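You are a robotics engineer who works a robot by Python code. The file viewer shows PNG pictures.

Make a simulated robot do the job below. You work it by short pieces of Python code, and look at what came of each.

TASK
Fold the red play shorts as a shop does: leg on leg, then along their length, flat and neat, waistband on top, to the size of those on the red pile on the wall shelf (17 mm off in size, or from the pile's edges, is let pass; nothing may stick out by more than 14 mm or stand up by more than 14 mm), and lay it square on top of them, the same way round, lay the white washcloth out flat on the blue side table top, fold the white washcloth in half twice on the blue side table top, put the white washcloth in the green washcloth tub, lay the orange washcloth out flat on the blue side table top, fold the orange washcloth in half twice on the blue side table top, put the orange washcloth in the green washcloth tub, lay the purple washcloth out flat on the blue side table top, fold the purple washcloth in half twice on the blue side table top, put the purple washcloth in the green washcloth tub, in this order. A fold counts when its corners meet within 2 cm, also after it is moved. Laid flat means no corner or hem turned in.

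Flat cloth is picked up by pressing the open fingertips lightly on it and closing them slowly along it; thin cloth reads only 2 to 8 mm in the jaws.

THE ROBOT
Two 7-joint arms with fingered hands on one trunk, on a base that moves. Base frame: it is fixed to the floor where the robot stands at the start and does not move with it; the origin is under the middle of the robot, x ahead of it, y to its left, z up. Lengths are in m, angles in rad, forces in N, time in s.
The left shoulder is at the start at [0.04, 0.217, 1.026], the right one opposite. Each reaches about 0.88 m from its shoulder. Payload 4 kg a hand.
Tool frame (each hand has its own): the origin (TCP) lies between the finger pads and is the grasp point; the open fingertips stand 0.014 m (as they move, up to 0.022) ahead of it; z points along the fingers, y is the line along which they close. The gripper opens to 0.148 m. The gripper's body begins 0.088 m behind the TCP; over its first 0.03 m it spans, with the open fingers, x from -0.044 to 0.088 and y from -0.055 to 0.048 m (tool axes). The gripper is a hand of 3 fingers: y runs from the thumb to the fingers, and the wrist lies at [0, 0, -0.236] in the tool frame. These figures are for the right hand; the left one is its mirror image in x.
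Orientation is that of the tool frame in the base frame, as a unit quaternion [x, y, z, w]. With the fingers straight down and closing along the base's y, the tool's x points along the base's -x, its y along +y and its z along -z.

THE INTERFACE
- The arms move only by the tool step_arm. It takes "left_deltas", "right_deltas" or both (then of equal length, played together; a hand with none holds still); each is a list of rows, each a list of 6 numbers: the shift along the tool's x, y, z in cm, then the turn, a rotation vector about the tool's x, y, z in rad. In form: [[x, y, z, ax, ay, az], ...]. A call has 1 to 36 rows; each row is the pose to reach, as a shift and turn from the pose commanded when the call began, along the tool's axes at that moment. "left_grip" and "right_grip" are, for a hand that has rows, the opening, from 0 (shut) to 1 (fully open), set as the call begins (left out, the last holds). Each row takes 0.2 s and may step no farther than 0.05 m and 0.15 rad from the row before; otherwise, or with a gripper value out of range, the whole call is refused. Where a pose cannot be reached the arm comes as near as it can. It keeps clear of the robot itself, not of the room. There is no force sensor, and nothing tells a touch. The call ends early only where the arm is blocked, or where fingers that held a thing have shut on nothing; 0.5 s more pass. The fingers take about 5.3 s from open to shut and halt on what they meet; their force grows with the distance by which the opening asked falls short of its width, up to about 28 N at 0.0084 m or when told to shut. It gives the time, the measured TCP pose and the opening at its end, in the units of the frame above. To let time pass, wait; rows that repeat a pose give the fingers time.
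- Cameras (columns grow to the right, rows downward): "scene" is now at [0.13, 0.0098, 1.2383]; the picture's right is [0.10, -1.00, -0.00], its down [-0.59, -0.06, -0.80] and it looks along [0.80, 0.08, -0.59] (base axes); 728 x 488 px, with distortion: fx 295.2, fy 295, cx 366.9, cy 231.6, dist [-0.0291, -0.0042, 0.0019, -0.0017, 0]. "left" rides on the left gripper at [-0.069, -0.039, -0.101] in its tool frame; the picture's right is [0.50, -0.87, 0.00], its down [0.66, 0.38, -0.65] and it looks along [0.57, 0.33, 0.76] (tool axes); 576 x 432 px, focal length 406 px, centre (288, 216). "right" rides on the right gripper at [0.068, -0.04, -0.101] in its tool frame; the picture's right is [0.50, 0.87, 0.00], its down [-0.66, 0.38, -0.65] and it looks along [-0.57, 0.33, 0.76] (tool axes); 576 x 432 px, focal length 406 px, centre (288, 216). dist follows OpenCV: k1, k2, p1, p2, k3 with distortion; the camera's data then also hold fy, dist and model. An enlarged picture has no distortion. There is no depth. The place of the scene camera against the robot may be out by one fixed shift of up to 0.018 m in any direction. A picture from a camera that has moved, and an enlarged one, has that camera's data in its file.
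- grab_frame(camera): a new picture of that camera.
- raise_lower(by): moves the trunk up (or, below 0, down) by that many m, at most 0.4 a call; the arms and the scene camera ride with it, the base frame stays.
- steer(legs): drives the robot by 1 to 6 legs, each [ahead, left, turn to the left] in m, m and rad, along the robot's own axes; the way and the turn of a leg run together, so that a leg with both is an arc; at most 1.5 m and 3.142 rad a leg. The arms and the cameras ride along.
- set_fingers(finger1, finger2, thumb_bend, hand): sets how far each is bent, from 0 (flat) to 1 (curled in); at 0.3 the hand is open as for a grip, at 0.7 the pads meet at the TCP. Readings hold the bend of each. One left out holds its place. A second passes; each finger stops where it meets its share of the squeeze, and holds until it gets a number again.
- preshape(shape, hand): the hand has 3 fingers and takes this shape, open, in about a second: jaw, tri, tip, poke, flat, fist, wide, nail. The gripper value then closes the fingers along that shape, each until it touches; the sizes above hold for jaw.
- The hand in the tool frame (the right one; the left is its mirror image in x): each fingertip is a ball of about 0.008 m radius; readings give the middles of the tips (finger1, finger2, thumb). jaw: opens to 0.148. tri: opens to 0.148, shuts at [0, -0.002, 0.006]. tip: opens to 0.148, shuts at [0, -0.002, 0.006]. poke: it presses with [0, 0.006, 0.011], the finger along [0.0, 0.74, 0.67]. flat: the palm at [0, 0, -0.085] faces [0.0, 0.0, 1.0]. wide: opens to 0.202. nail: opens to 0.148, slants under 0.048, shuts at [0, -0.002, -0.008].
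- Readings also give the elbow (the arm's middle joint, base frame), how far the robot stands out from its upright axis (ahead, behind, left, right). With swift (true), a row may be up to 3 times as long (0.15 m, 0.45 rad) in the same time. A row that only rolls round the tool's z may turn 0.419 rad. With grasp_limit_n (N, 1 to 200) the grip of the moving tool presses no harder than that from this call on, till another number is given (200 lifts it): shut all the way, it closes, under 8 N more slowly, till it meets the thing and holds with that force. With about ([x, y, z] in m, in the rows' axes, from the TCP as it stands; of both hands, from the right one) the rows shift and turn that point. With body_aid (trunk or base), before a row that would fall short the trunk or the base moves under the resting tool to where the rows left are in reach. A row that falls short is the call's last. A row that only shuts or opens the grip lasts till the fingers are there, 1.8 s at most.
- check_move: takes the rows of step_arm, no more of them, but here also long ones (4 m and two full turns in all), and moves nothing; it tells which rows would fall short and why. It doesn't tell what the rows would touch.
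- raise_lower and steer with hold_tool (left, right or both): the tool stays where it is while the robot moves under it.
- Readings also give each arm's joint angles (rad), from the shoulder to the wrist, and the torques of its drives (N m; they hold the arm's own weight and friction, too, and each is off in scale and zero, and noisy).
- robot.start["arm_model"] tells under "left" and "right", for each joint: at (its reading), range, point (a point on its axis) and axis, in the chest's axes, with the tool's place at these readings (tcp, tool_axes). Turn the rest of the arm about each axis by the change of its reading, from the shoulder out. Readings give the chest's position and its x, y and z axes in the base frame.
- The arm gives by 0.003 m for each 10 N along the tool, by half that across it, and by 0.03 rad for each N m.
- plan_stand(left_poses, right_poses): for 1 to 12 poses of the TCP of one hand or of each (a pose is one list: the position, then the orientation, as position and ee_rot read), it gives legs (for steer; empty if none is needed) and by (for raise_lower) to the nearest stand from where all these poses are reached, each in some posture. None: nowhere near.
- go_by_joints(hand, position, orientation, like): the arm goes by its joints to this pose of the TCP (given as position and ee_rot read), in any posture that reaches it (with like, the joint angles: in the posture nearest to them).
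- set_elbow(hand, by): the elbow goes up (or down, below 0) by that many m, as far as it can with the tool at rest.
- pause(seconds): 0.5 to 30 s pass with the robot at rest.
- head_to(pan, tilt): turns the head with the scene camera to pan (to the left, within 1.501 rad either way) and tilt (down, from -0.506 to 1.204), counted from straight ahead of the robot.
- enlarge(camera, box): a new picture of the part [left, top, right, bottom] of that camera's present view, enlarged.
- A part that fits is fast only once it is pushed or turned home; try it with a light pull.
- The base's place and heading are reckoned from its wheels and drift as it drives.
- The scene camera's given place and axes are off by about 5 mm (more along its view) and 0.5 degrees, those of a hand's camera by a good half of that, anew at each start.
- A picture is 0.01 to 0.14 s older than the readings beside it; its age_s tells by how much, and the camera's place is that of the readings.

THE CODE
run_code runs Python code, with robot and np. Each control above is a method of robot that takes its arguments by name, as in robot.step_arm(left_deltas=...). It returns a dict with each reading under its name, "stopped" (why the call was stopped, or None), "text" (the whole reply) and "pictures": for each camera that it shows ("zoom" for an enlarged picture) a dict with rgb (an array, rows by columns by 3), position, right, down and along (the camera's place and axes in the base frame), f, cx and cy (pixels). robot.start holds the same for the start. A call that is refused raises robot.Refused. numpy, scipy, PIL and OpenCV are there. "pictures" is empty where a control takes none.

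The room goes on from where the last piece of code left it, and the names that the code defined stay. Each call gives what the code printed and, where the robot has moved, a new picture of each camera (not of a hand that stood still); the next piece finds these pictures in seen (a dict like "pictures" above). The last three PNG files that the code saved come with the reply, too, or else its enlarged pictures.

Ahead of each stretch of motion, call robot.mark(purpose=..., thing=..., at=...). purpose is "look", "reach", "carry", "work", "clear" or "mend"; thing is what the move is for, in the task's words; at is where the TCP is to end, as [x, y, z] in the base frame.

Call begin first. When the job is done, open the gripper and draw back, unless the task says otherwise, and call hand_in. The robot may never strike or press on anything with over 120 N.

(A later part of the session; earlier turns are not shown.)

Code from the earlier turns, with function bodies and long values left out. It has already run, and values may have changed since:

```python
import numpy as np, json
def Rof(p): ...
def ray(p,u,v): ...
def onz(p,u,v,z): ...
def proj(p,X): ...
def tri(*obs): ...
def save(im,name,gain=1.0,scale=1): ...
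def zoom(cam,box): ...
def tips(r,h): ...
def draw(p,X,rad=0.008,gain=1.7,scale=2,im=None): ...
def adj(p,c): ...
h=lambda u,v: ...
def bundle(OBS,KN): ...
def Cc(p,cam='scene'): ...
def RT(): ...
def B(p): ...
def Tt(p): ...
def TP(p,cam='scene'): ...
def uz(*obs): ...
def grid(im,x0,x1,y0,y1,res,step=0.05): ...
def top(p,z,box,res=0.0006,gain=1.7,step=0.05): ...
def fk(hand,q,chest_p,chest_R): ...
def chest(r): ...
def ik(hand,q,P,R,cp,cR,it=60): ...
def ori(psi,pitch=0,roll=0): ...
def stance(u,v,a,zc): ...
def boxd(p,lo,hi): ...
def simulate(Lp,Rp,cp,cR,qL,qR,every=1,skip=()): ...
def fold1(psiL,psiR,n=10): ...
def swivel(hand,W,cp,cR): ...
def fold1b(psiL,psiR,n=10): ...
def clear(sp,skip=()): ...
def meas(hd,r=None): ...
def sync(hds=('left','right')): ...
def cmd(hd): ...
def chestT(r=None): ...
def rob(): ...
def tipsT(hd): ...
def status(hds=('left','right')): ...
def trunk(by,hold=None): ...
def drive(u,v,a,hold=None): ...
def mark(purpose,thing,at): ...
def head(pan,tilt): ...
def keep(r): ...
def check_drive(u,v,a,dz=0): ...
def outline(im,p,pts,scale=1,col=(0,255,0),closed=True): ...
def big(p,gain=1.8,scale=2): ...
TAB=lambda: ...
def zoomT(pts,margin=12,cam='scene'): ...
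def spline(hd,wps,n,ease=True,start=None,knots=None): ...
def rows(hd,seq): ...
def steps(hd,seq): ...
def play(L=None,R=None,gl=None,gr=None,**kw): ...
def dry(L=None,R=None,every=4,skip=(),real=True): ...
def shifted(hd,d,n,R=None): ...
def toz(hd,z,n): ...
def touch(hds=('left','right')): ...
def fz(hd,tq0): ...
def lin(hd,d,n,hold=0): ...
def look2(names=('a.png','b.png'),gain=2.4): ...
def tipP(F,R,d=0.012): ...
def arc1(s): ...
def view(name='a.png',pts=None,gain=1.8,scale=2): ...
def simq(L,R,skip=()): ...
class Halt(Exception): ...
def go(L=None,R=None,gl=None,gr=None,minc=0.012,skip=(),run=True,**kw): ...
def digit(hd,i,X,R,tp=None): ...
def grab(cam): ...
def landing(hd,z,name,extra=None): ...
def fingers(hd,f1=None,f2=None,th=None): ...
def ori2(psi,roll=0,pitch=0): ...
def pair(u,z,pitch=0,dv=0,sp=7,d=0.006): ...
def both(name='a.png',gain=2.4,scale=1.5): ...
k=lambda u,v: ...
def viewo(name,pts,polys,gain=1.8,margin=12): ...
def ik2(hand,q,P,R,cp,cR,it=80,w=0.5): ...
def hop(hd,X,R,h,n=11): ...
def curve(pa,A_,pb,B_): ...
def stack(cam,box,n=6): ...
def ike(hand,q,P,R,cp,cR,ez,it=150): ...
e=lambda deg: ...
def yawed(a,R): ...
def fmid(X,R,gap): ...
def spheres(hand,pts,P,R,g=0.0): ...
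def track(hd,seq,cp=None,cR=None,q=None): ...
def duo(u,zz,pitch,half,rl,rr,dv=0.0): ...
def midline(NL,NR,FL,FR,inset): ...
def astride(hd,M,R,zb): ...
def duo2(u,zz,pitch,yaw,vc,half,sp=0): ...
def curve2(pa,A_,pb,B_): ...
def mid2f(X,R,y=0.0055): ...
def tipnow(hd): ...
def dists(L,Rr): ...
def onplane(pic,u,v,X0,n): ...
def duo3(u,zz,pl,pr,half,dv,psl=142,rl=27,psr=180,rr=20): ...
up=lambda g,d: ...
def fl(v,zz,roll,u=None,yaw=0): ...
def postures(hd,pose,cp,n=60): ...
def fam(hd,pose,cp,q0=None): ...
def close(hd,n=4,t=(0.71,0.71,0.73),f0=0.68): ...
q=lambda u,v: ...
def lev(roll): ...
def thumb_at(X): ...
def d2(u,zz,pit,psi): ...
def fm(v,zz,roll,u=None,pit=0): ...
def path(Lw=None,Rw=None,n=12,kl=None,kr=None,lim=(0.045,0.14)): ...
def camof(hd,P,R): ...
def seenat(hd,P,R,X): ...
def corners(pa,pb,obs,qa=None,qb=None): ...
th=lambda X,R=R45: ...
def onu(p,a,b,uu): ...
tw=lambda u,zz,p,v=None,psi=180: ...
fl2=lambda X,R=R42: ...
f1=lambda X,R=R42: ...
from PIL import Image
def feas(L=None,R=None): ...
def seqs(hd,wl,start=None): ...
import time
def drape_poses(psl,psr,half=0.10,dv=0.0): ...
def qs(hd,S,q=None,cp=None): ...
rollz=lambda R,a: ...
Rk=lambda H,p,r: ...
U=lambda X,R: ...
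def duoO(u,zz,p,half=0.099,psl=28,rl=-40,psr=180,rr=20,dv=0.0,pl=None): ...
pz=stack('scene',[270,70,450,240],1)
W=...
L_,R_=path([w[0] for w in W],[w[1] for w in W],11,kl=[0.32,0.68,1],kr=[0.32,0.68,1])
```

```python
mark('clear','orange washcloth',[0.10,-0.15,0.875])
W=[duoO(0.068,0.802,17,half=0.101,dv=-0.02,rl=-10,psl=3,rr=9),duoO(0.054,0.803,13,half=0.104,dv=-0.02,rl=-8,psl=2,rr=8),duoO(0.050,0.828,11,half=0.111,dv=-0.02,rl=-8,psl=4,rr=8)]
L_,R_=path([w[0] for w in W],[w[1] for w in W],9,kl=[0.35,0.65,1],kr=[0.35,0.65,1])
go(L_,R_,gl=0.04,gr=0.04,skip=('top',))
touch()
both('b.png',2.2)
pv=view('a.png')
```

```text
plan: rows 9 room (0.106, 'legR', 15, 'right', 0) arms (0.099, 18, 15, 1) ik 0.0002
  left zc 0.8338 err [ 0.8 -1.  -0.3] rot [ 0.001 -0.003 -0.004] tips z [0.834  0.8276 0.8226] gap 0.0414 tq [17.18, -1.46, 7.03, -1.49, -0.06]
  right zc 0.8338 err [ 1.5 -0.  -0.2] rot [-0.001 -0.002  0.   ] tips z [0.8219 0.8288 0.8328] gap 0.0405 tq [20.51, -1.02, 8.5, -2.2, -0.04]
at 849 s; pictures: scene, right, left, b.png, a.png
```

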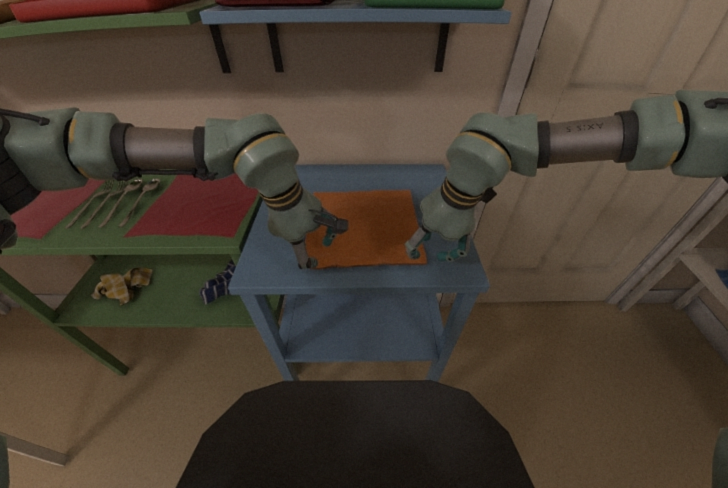

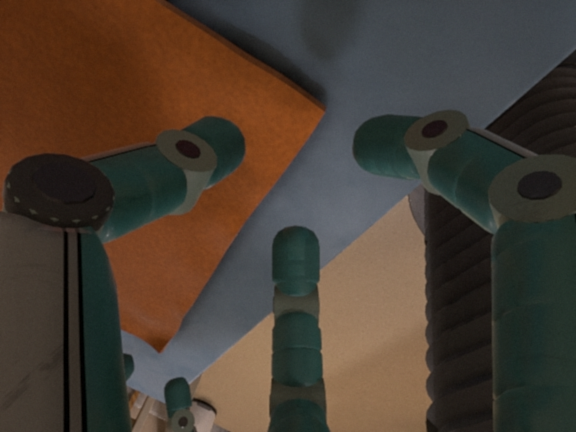

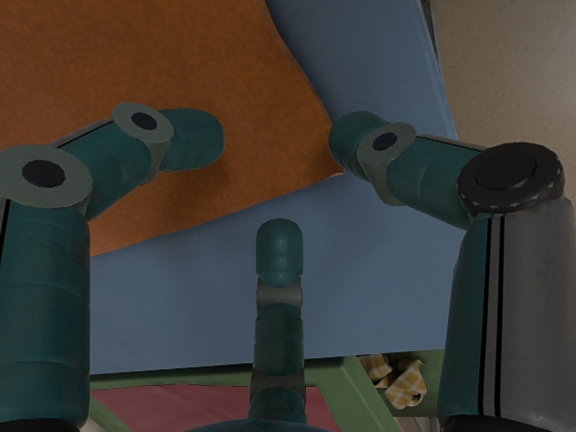

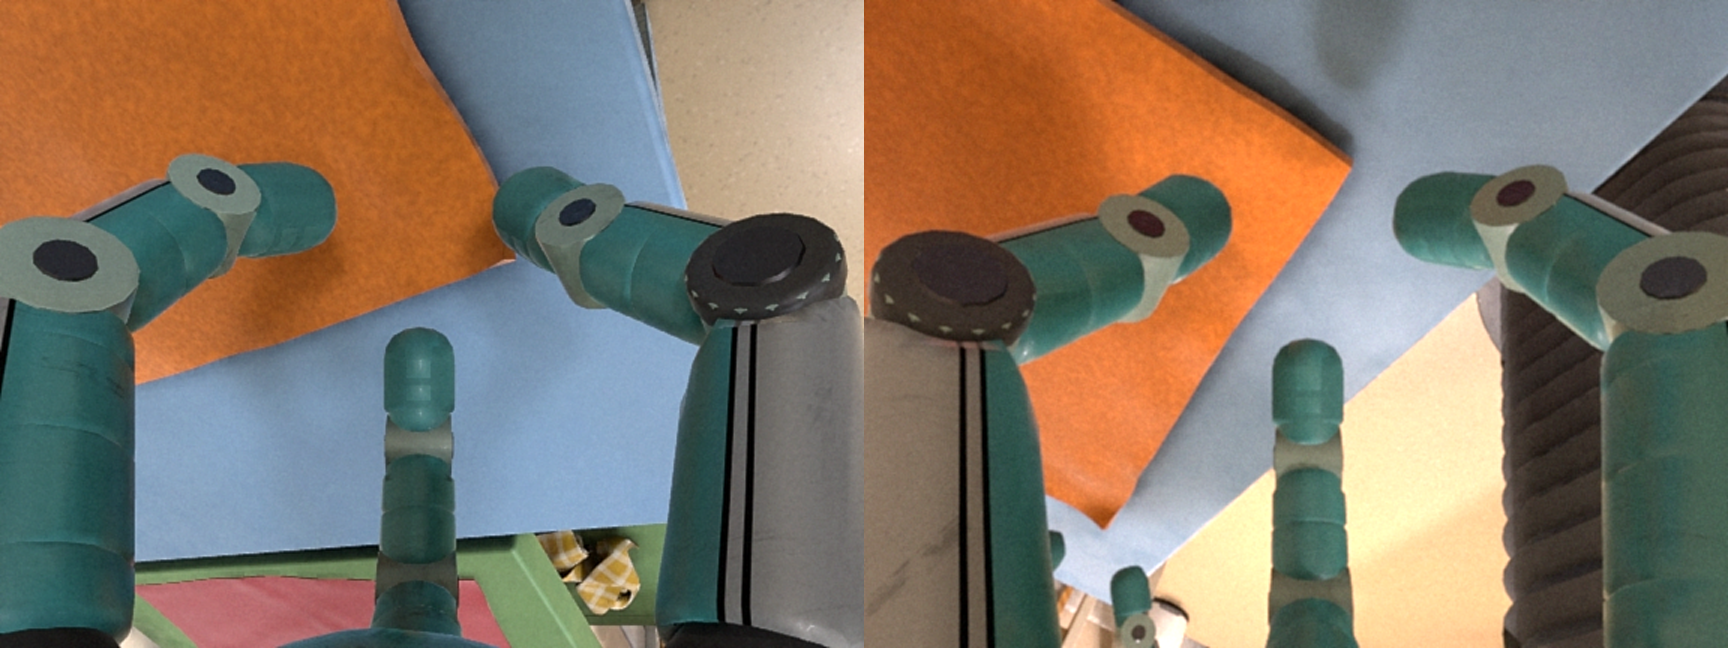

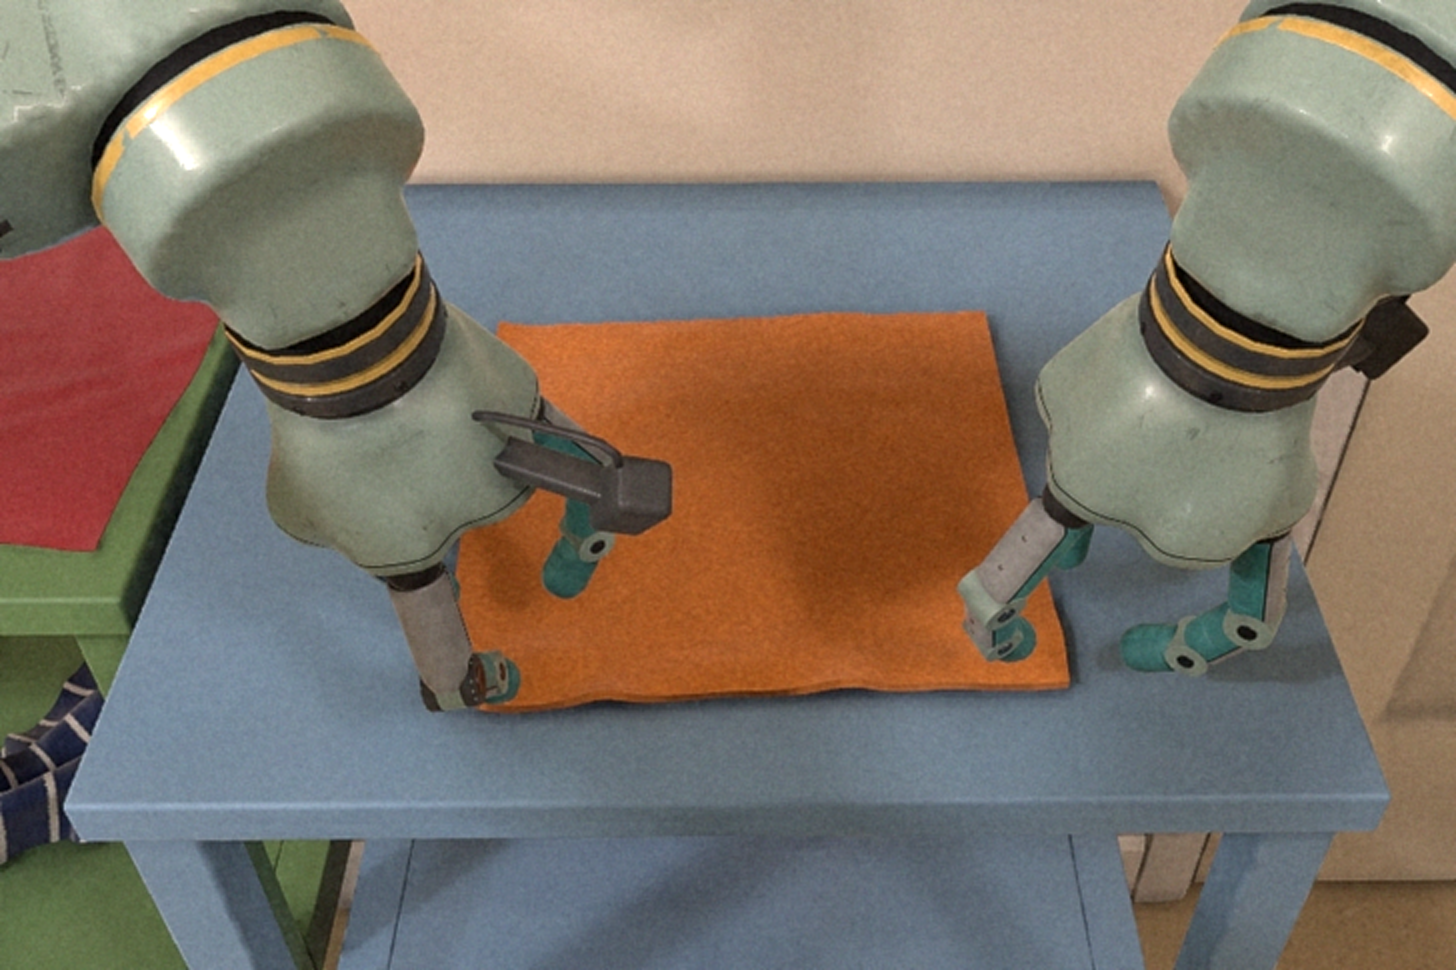

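```python
Lq=TP(grab('left'),'left'); Rq=TP(grab('right'),'right')
zc=0.7845
FL=onz(pv,*h(500,324),zc); FR=onz(pv,*h(987,312),zc); NR=onz(pv,*h(1069,683),zc)
NL=onz(Lq,*k(515,259),zc); NL2=onz(Rq,*k(1108-864,528),zc); NR2=onz(Rq,*k(1352-864,162),zc)
print(FL,FR,NR,NR2,NL,NL2)
print('table',[np.round(onz(pv,*h(*p_),0.78),4) for p_ in ((68,803),(1387,793),(1157,182))])
print('sides',[round(float(np.linalg.norm(a-b)),4) for a,b in ((FL,FR),(FR,NR),(NR,NL),(NL,FL))],'diag',np.linalg.norm(FL-NR),np.linalg.norm(FR-NL))
Image.fromarray(top(pv,zc,(0.0,0.36,-0.18,0.18))).save('a.png')
```

```text
[0.299  0.1248 0.7845] [ 0.3077 -0.1322  0.7845] [ 0.0514 -0.1361  0.7845] [ 0.0524 -0.1369  0.7845] [0.0445 0.1179 0.7845] [0.0379 0.1329 0.7845]
table [array([-0.0013,  0.2529,  0.78  ]), array([-0.0005, -0.2506,  0.78  ]), array([ 0.446 , -0.2506,  0.78  ])]
sides [0.2571, 0.2564, 0.2541, 0.2546] diag 0.35970914999426085 0.36307549655269156
at 849 s; pictures: a.png
```

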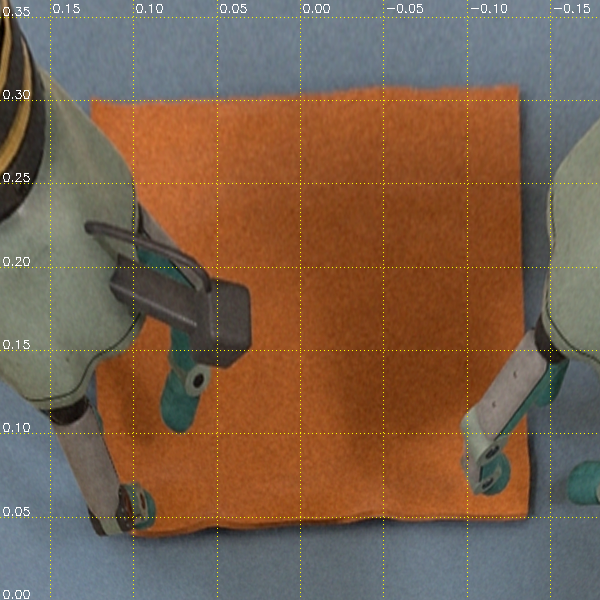

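```python
t=tri((Lq,*k(515,259)),(Rq,*k(1108-864,528))); print(t); NL=t[0]
ML,MR,ang=midline(NL,NR,FL,FR,0.04); print(ML,MR,ang)
mark('reach','orange washcloth',[MR[0],MR[1],0.79])
RA=ori(180+ang)
Lw=[tipP([0.08,0.10,0.865],ori2(50,-8,8),0.006),tipP([0.13,0.10,0.875],ori2(115,-5,5),0.006),tipP([ML[0],ML[1]+0.005,0.85],RA,0.006)]
Rw=[tipP([0.09,-0.125,0.865],ori2(180,8,8),0.006),tipP([MR[0],MR[1]-0.003,0.85],RA,0.006)]
L_,R_=path(Lw,Rw,22)
go(L_,R_,gl=0.045,gr=0.045,skip=('top',))
status()
both('b.png',2.2)
pv2=view('a.png')
```

```text
(array([0.0406, 0.1127, 0.7935]), [0.0007, 0.0007])
[0.1714 0.0788 0.7883] [ 0.178  -0.0942  0.7852] 2.2034760920519574
plan: rows 25 room (0.039, 'shelf', 12, 'right', 23) arms (0.071, 12, 12, 24) ik 0.0002
left tcp [0.1731 0.083  0.8559] err mm [ 1.7 -0.8 -0.1] rot 0.005 gap 0.0466 bend [0.58, 0.58, 0.57] 
   q [1.737, 0.176, -1.735, 0.934, -1.967, 1.887, 0.178] elb [-0.056  0.25   1.092] (0.042, 'shelf', 12)
right tcp [ 0.1797 -0.0969  0.8549] err mm [ 1.7  0.2 -1.1] rot 0.004 gap 0.0449 bend [0.58, 0.58, 0.58] 
   q [1.857, 0.127, -2.091, 0.88, -1.55, 1.682, 0.075] elb [-0.063 -0.238  1.125] (0.038, 'shelf', 12)
arms 0.070 t 855.3 chest z 1.036 robot [-0.4572  0.001  -0.007 ] stopped None
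at 855 s; pictures: scene, right, left, b.png, a.png
```

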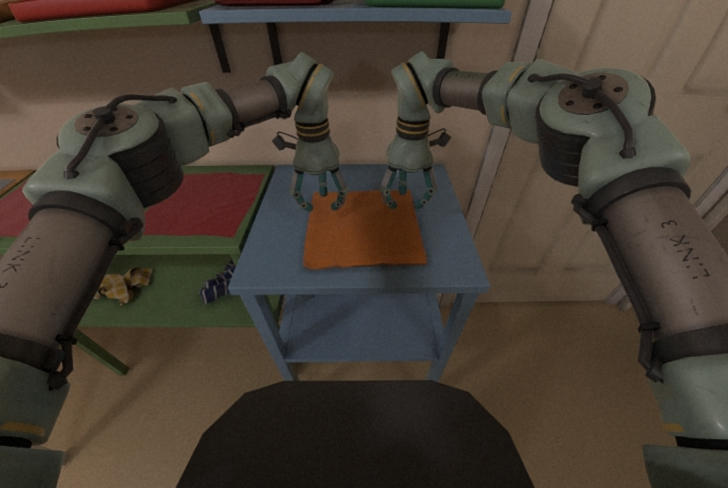

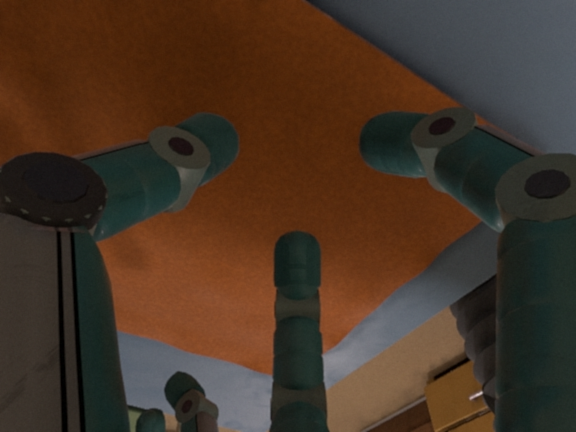

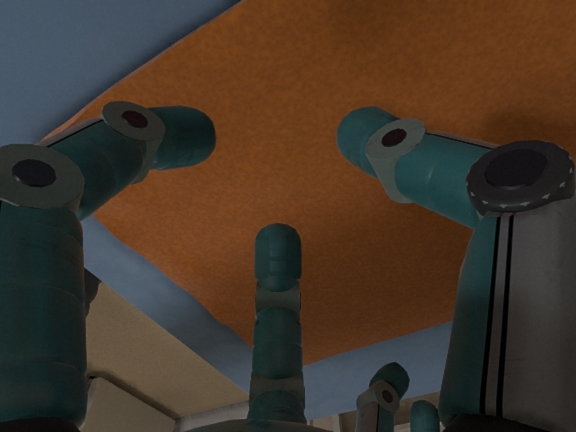

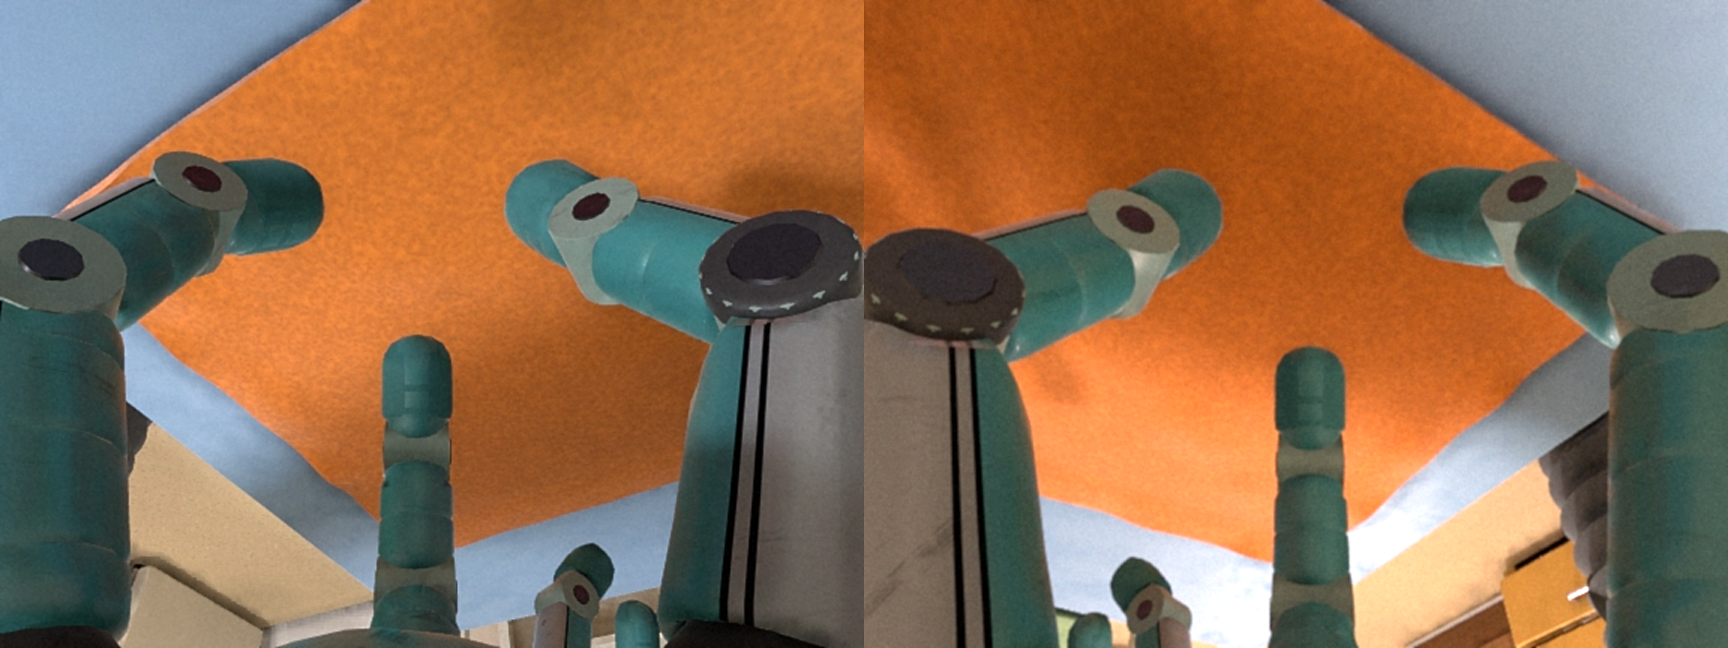

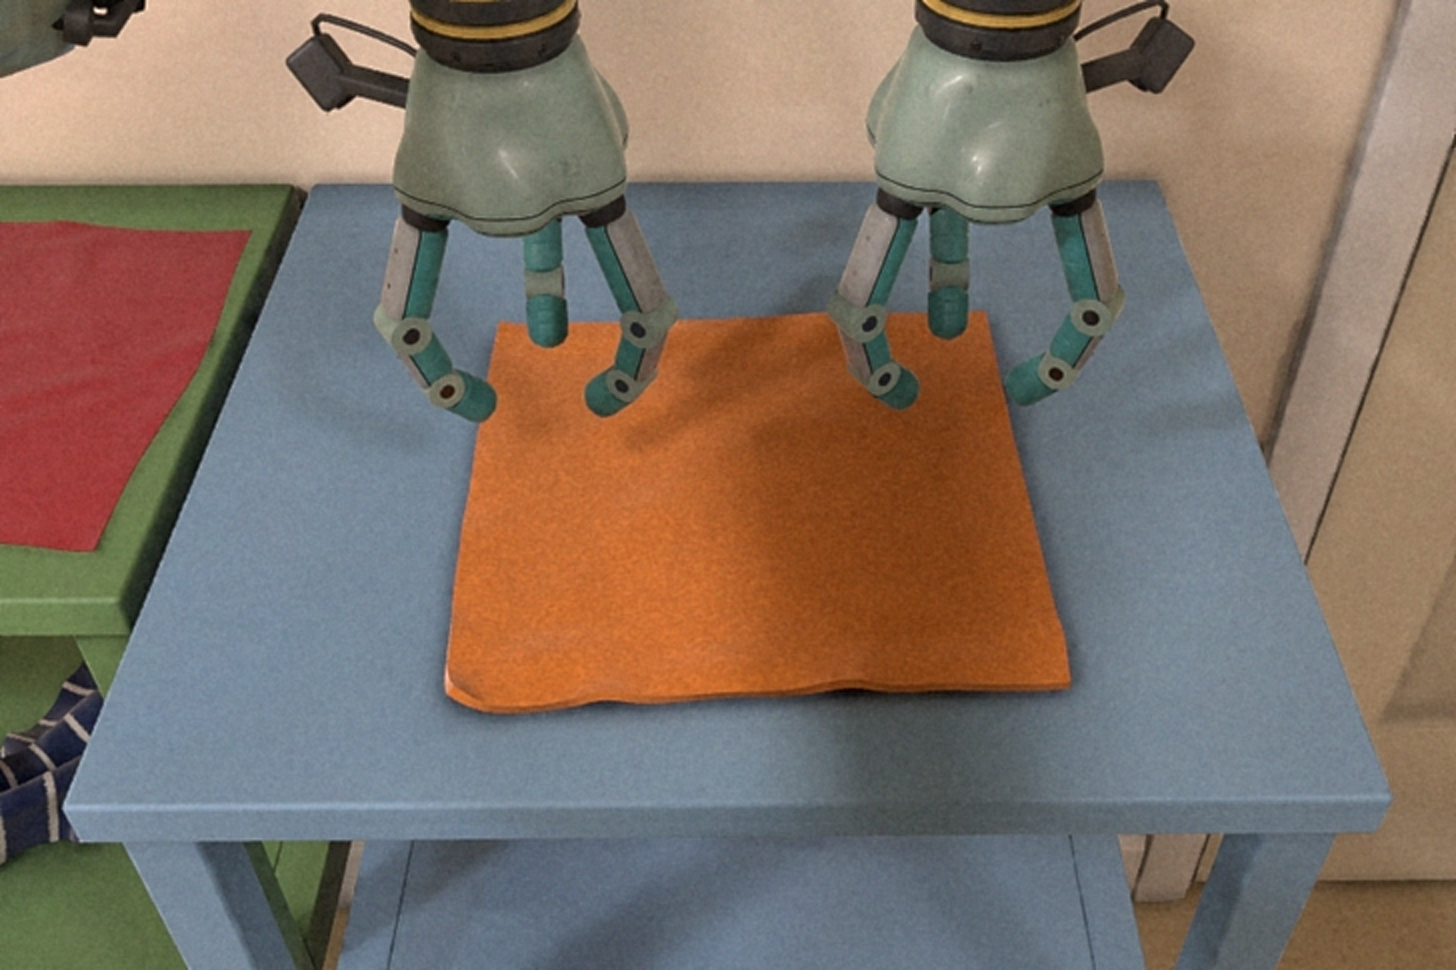

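```python
p=TP(grab('scene')); c=proj(p,[NL])[0]
pz=stack('scene',[c[0]-25,c[1]-25,c[0]+45,c[1]+22],6); Image.fromarray(big(pz,1.8,2)).save('a.png')
print(c)
```

```text
[303.3757 265.4363]
at 855 s; pictures: a.png
```

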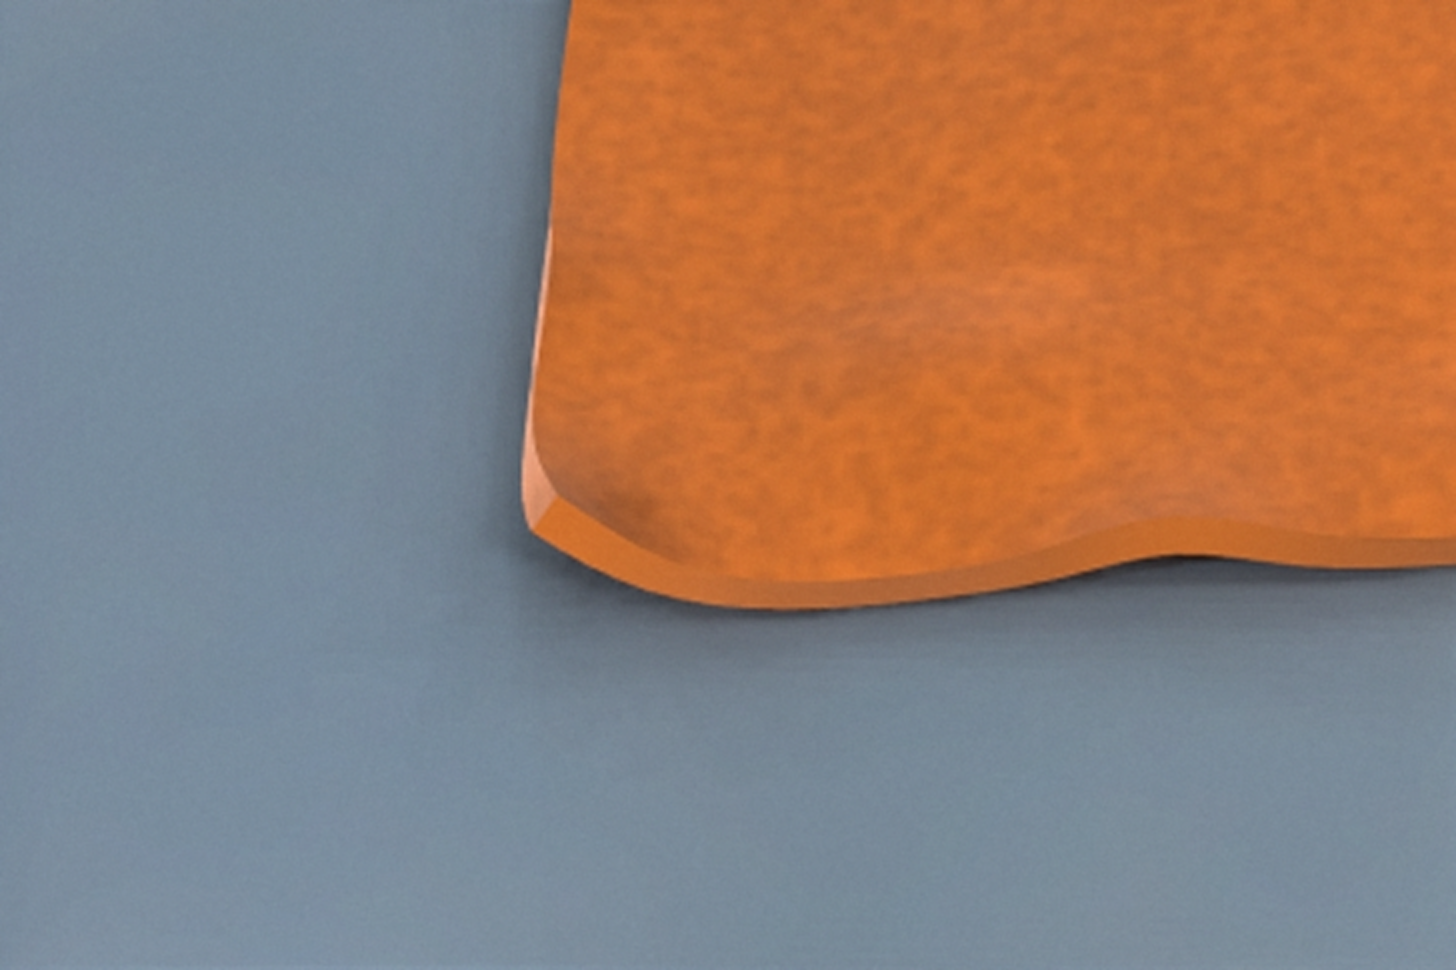

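```python
mark('work','orange washcloth',[0.045,0.105,0.792])
fingers('left',0.685,0.685,0.50)
RS=ori2(180,8,14)
W=[digit('left',0,X,RS) for X in ([0.075,0.092,0.812],[0.056,0.100,0.7945],[0.046,0.109,0.7925],[0.0425,0.112,0.7900])]
L_,_=path(W,None,10); L_+= [L_[-1]]*2
go(L_,None,skip=('top',))
touch(['left']); print(tipsT('left'))
Lq=TP(grab('left'),'left'); Image.fromarray(big(Lq,2.2,2)).save('a.png')
```

```text
plan: rows 12 room (0.038, 'shelf', 12, 'right', 0) arms (0.067, 12, 12, 1) ik 0.0002
  left zc 0.7964 err [ 0.8 -1.1  0.9] rot [-0.001 -0.004  0.003] tips z [0.7927 0.7901 0.8021] gap 0.0356 tq [16.19, -0.02, 5.64, -0.37, 0.23]
[[0.0452 0.1103 0.7927]
 [0.0463 0.0905 0.7901]
 [0.0934 0.0997 0.8021]]
at 859 s; pictures: scene, left, a.png
```

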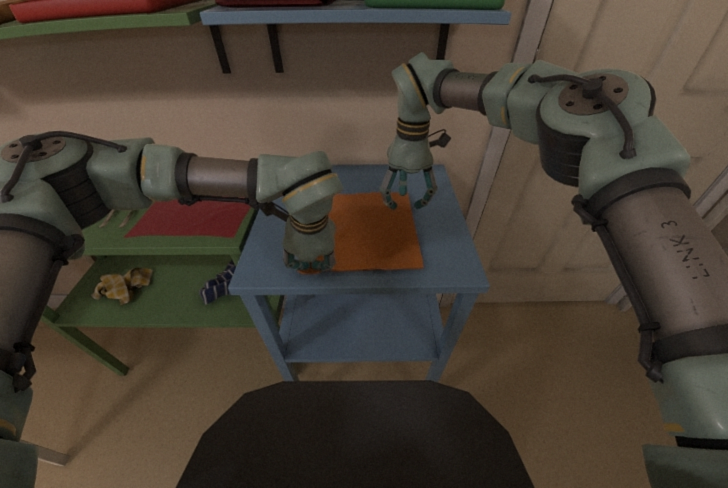

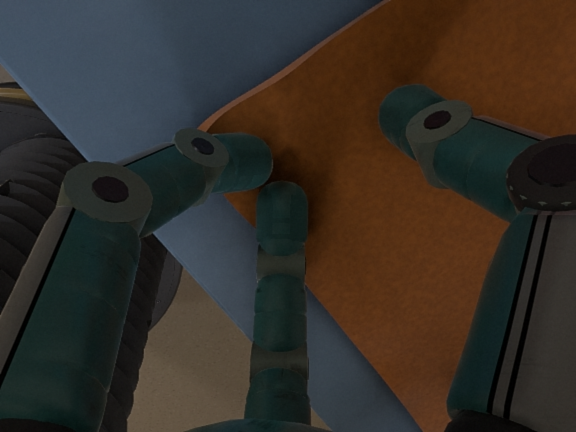

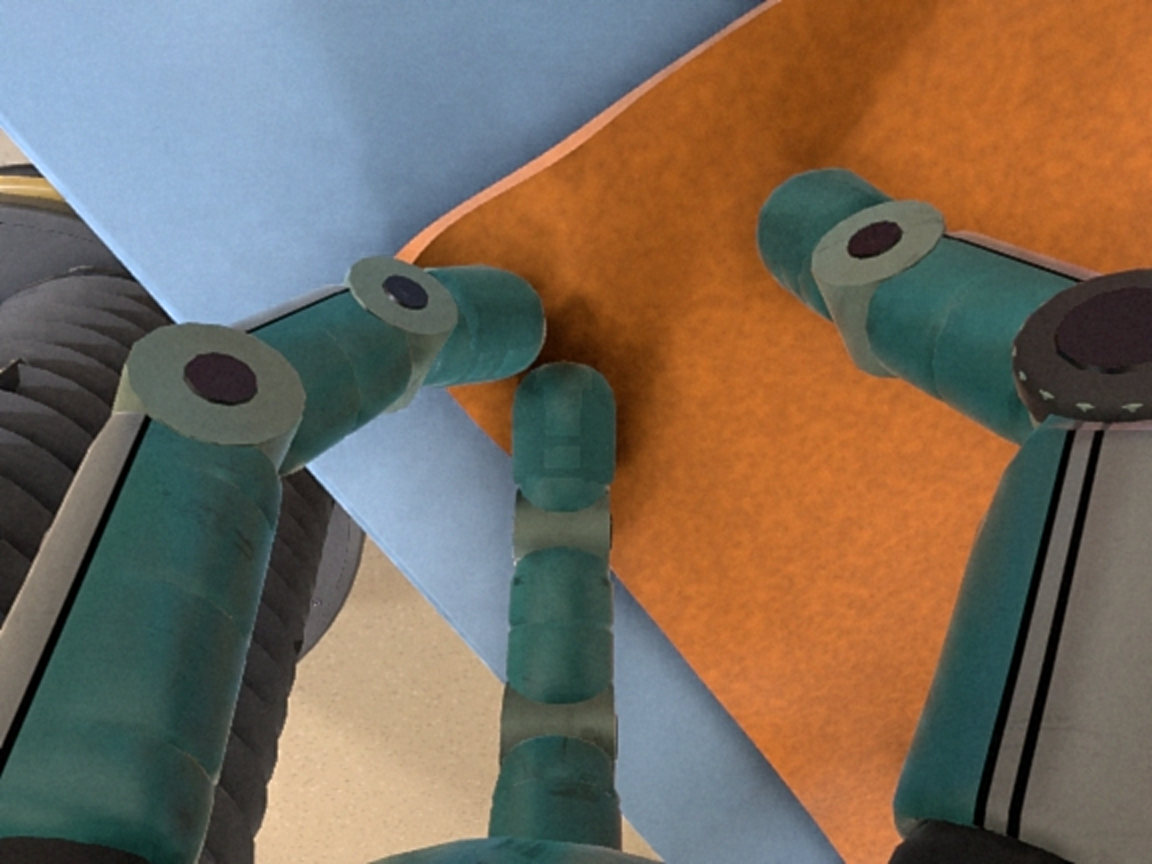

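```python
c1=onz(Lq,*h(378,298),0.792); print(c1, onz(Lq,*h(450,390),0.785), onz(Lq,*h(480,195),0.785))
RS=ori2(180,-8,14)
T=np.array([c1[0]+0.004,c1[1]-0.004,0.7895])
W=[digit('left',0,X,R_x) for X,R_x in (([0.043,0.112,0.803],ori2(180,0,14)),(T+[0.003,-0.003,0.014],RS),(T+[0.001,-0.001,0.005],RS),(T,RS))]
L_,_=path(W,None,7); L_+= [L_[-1]]*2
go(L_,None,skip=('top',))
touch(['left']); print(tipsT('left'))
Lq=TP(grab('left'),'left'); Image.fromarray(big(Lq,2.2,2)).save('a.png')
```

```text
[0.0325 0.1243 0.792 ] [0.0314 0.1027 0.785 ] [0.0539 0.128  0.785 ]
plan: rows 9 room (0.038, 'shelf', 12, 'right', 0) arms (0.151, 15, 15, 0) ik 0.0002
  left zc 0.7968 err [0.9 0.1 1. ] rot [ 0.003  0.001 -0.001] tips z [0.791  0.7931 0.8025] gap 0.035 tq [15.29, -0.38, 6.05, -0.56, 0.02]
[[0.0369 0.1187 0.791 ]
 [0.0361 0.0992 0.7931]
 [0.0849 0.1093 0.8025]]
at 861 s; pictures: scene, left, a.png
```

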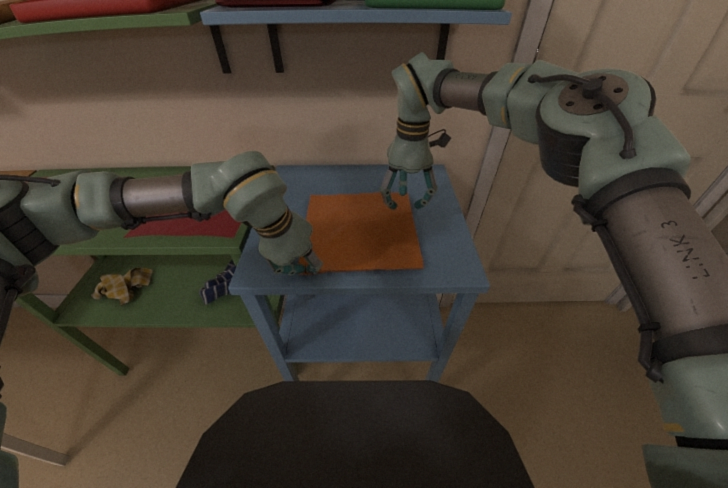

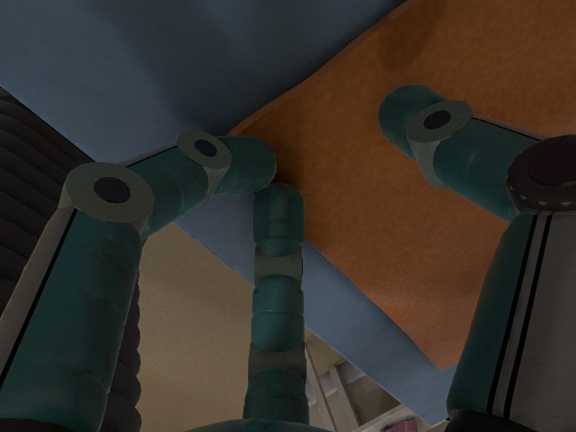

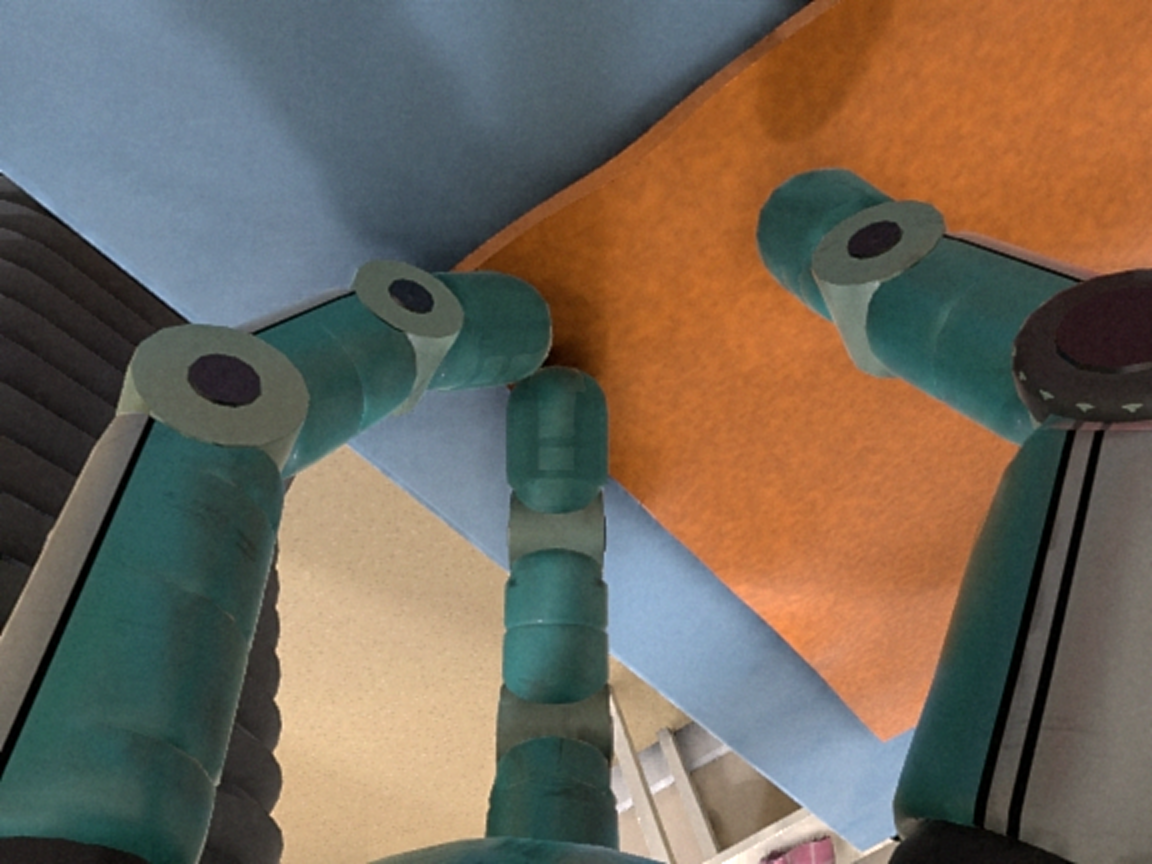

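```python
mark('reach','orange washcloth',[0.17,0.087,0.79])
L_,_=path([digit('left',0,[0.040,0.118,0.815],ori2(180,-7,13)),tipP([0.162,0.087,0.84],RA,0.006)],None,9)
go(L_,None,skip=('top',))
fingers('right',0.685,0.685,0.50)
p=TP(grab('scene'))
pz=stack('scene',[c[0]-28,c[1]-20,c[0]+42,c[1]+27],6); Image.fromarray(big(pz,1.8,2)).save('b.png')
pv2=view('a.png',[[0.02,0.15,0.78],[0.32,0.15,0.78],[0.32,-0.15,0.78],[0.02,-0.15,0.78]])
```

```text
plan: rows 9 room (0.038, 'shelf', 12, 'right', 0) arms (0.075, 12, 12, 8) ik 0.0002
at 864 s; pictures: scene, right, left, b.png, a.png
```

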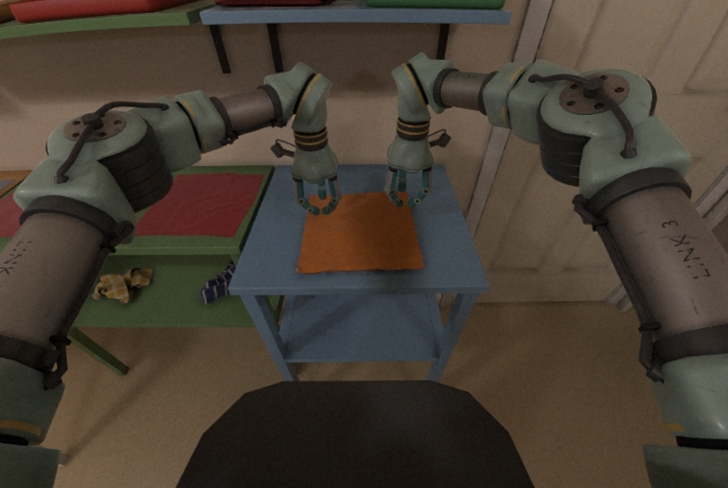

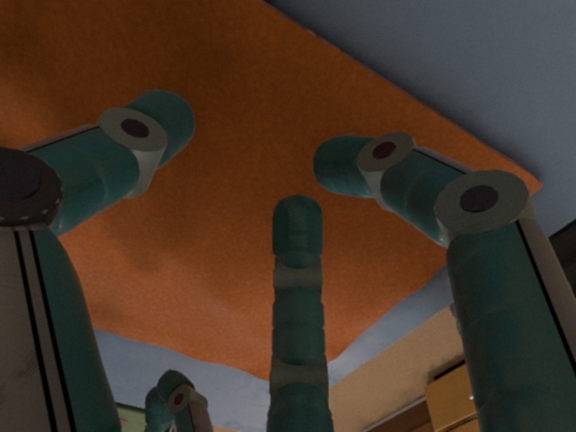

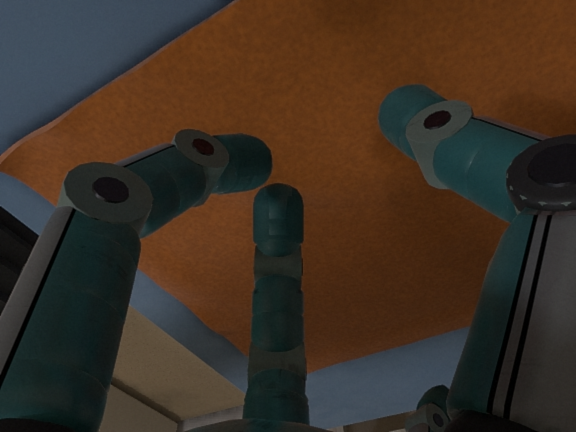

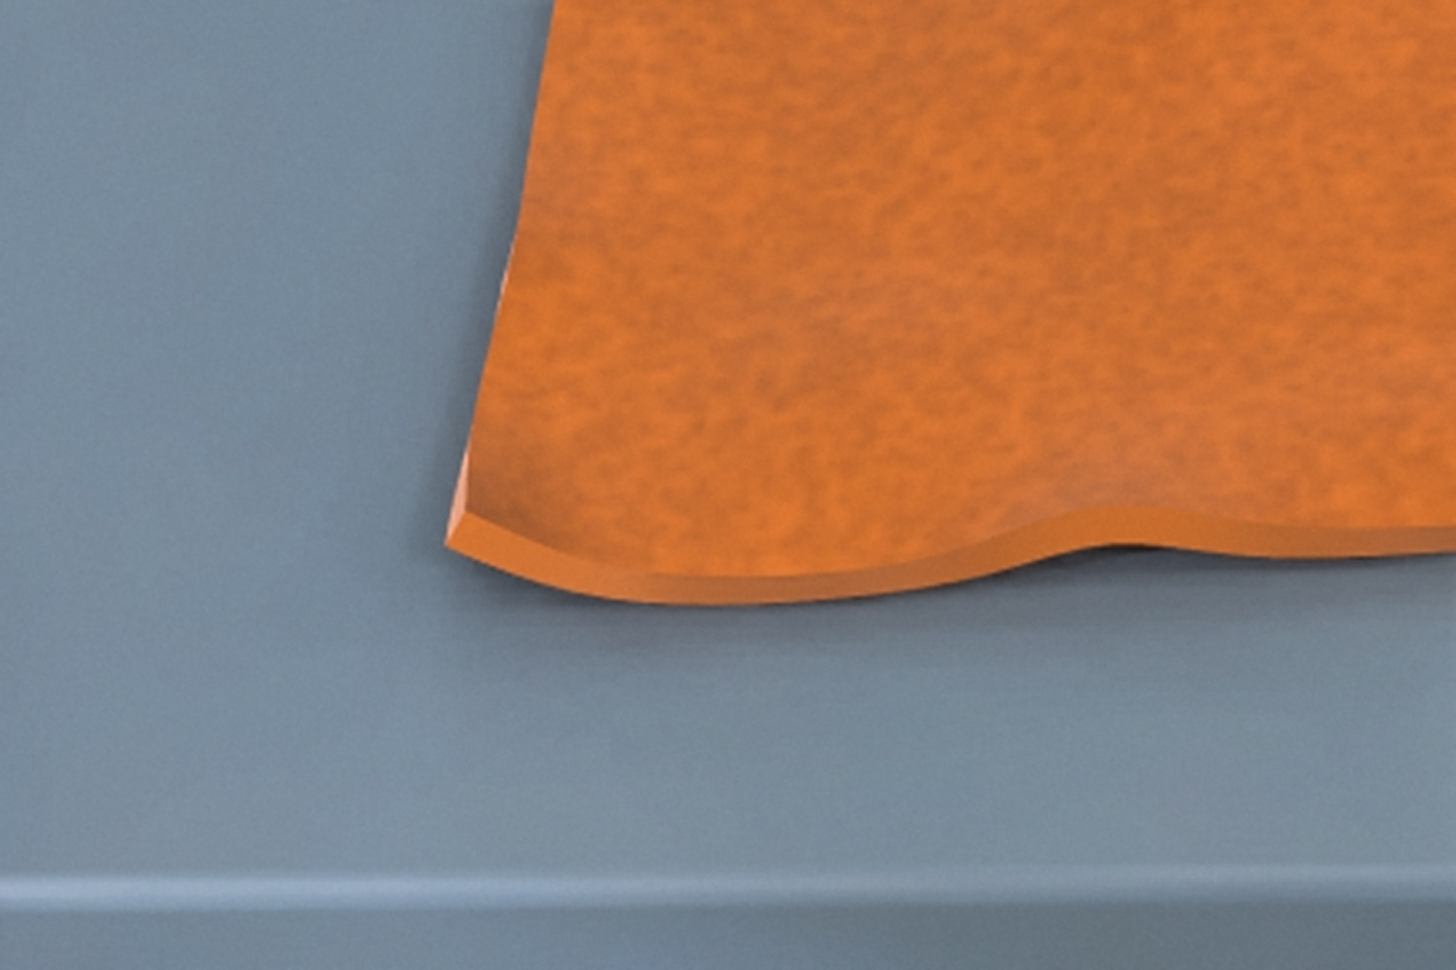

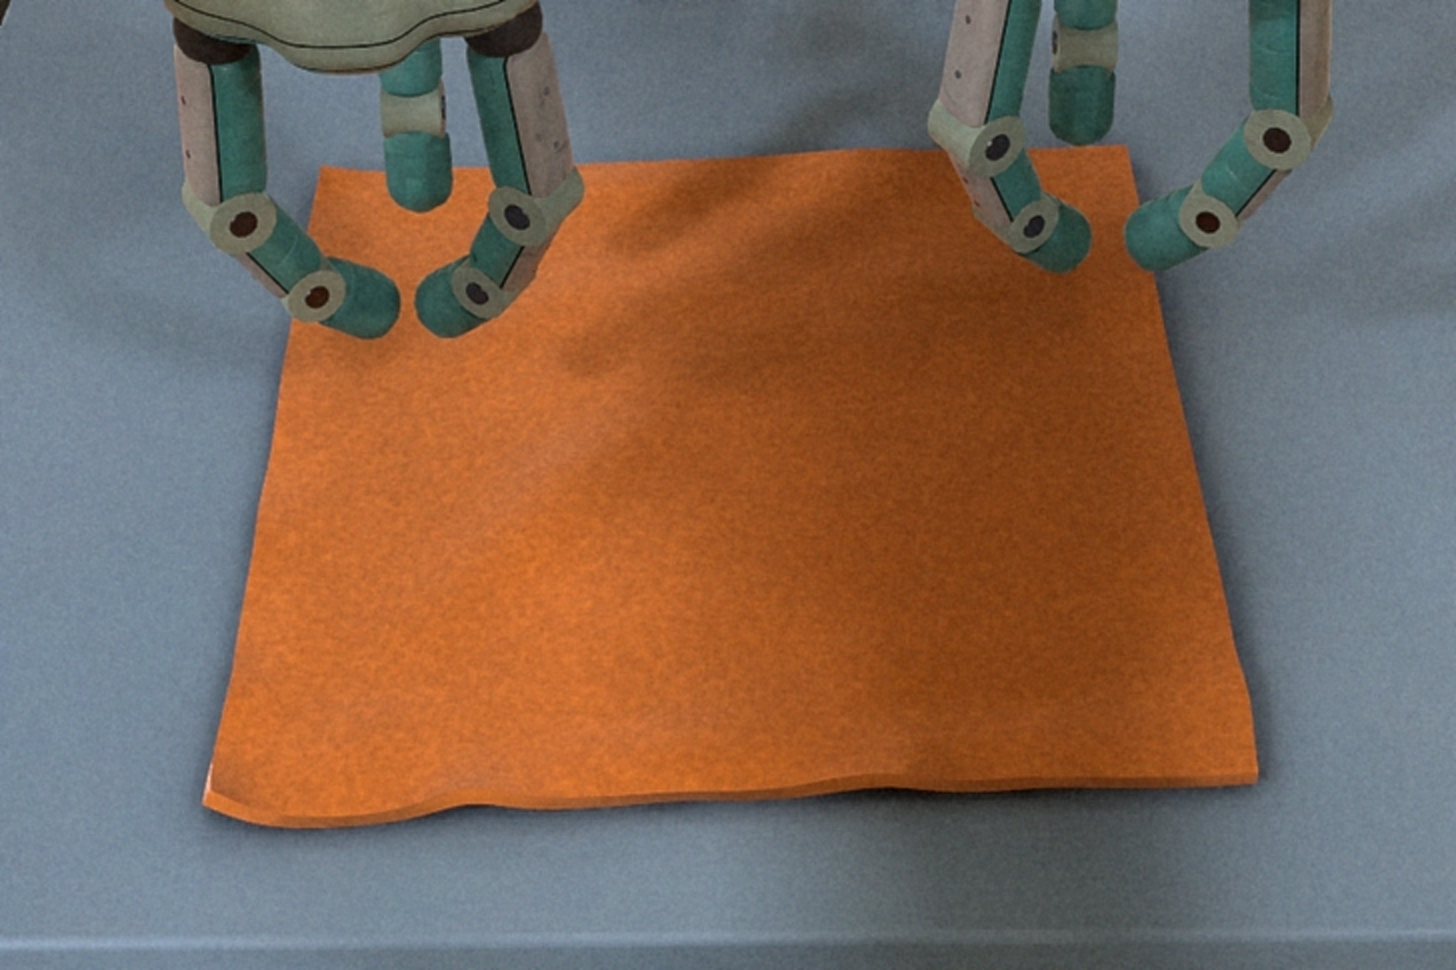

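```python
zc=0.7845
FL=onz(pv2,*h(320,167),zc); FR=onz(pv2,*h(1127,147),zc); NR=onz(pv2,*h(1256,772),zc); NL=onz(pv2,*h(212,792),0.7905)
NL=NL+np.array([-0.002,0.002,0]); NL[2]=zc
print(FL,FR,NR,NL,'sides',[round(float(np.linalg.norm(a-b)),4) for a,b in ((FL,FR),(FR,NR),(NR,NL),(NL,FL))],'diag',np.linalg.norm(FL-NR),np.linalg.norm(FR-NL))
print('hems',[np.round(onz(pv2,*h(*p_),zc),4) for p_ in ((560,162),(850,150),(330,817),(600,797),(1000,774))])
ML,MR,ang=midline(NL,NR,FL,FR,0.04); print(ML,MR,ang)
AL=-7
RA=ori(180+ang+AL)
PL=astride('left',ML+0.008*e(ang),RA,0.7888); PR=astride('right',MR+0.008*e(ang),RA,0.7888)
up=lambda P,d:(P[0]+np.array([0,0,d]),P[1])
L_,R_=path([up(PL,0.012),PL],[up(PR,0.012),PR],7,kl=[0.65,1],kr=[0.65,1])
mark('reach','orange washcloth',PR[0])
go(L_+[L_[-1]],R_+[R_[-1]],skip=('top',))
touch(); print(tipsT('left'),tipsT('right'))
pv3=view('a.png',[[0.02,0.15,0.78],[0.32,0.15,0.78],[0.32,-0.15,0.78],[0.02,-0.15,0.78]])
```

```text
[0.2896 0.1328 0.7845] [ 0.2984 -0.1236  0.7845] [ 0.0418 -0.1275  0.7845] [0.0307 0.1261 0.7845] sides [0.2566, 0.2566, 0.2538, 0.2591] diag 0.35935954369381057 0.36611283603473715
hems [array([0.2917, 0.057 , 0.7845]), array([ 0.2974, -0.0351,  0.7845]), array([0.0297, 0.0964, 0.7845]), array([0.0353, 0.032 , 0.7845]), array([ 0.0417, -0.065 ,  0.7845])]
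[0.1617 0.0895 0.7845] [ 0.1685 -0.0856  0.7845] 2.232665308103705
plan: rows 8 room (0.045, 'shelf', 12, 'right', 0) arms (0.065, 12, 12, 3) ik 0.0001
  left zc 0.7948 err [ 1.4 -0.6  2.1] rot [-0.003 -0.003  0.004] tips z [0.7918 0.7914 0.7905] gap 0.0359 tq [18.9, -0.36, 5.13, -1.29, -0.03]
  right zc 0.7948 err [1.3 0.7 1.4] rot [0.    0.    0.002] tips z [0.7902 0.7911 0.7906] gap 0.0365 tq [22.93, 0.36, 4.93, -2.69, -0.11]
[[0.1473 0.1009 0.7918]
 [0.1444 0.082  0.7914]
 [0.1962 0.0867 0.7905]] [[ 0.1518 -0.092   0.7902]
 [ 0.1544 -0.0728  0.7911]
 [ 0.2032 -0.0867  0.7906]]
at 866 s; pictures: scene, right, left, a.png
```

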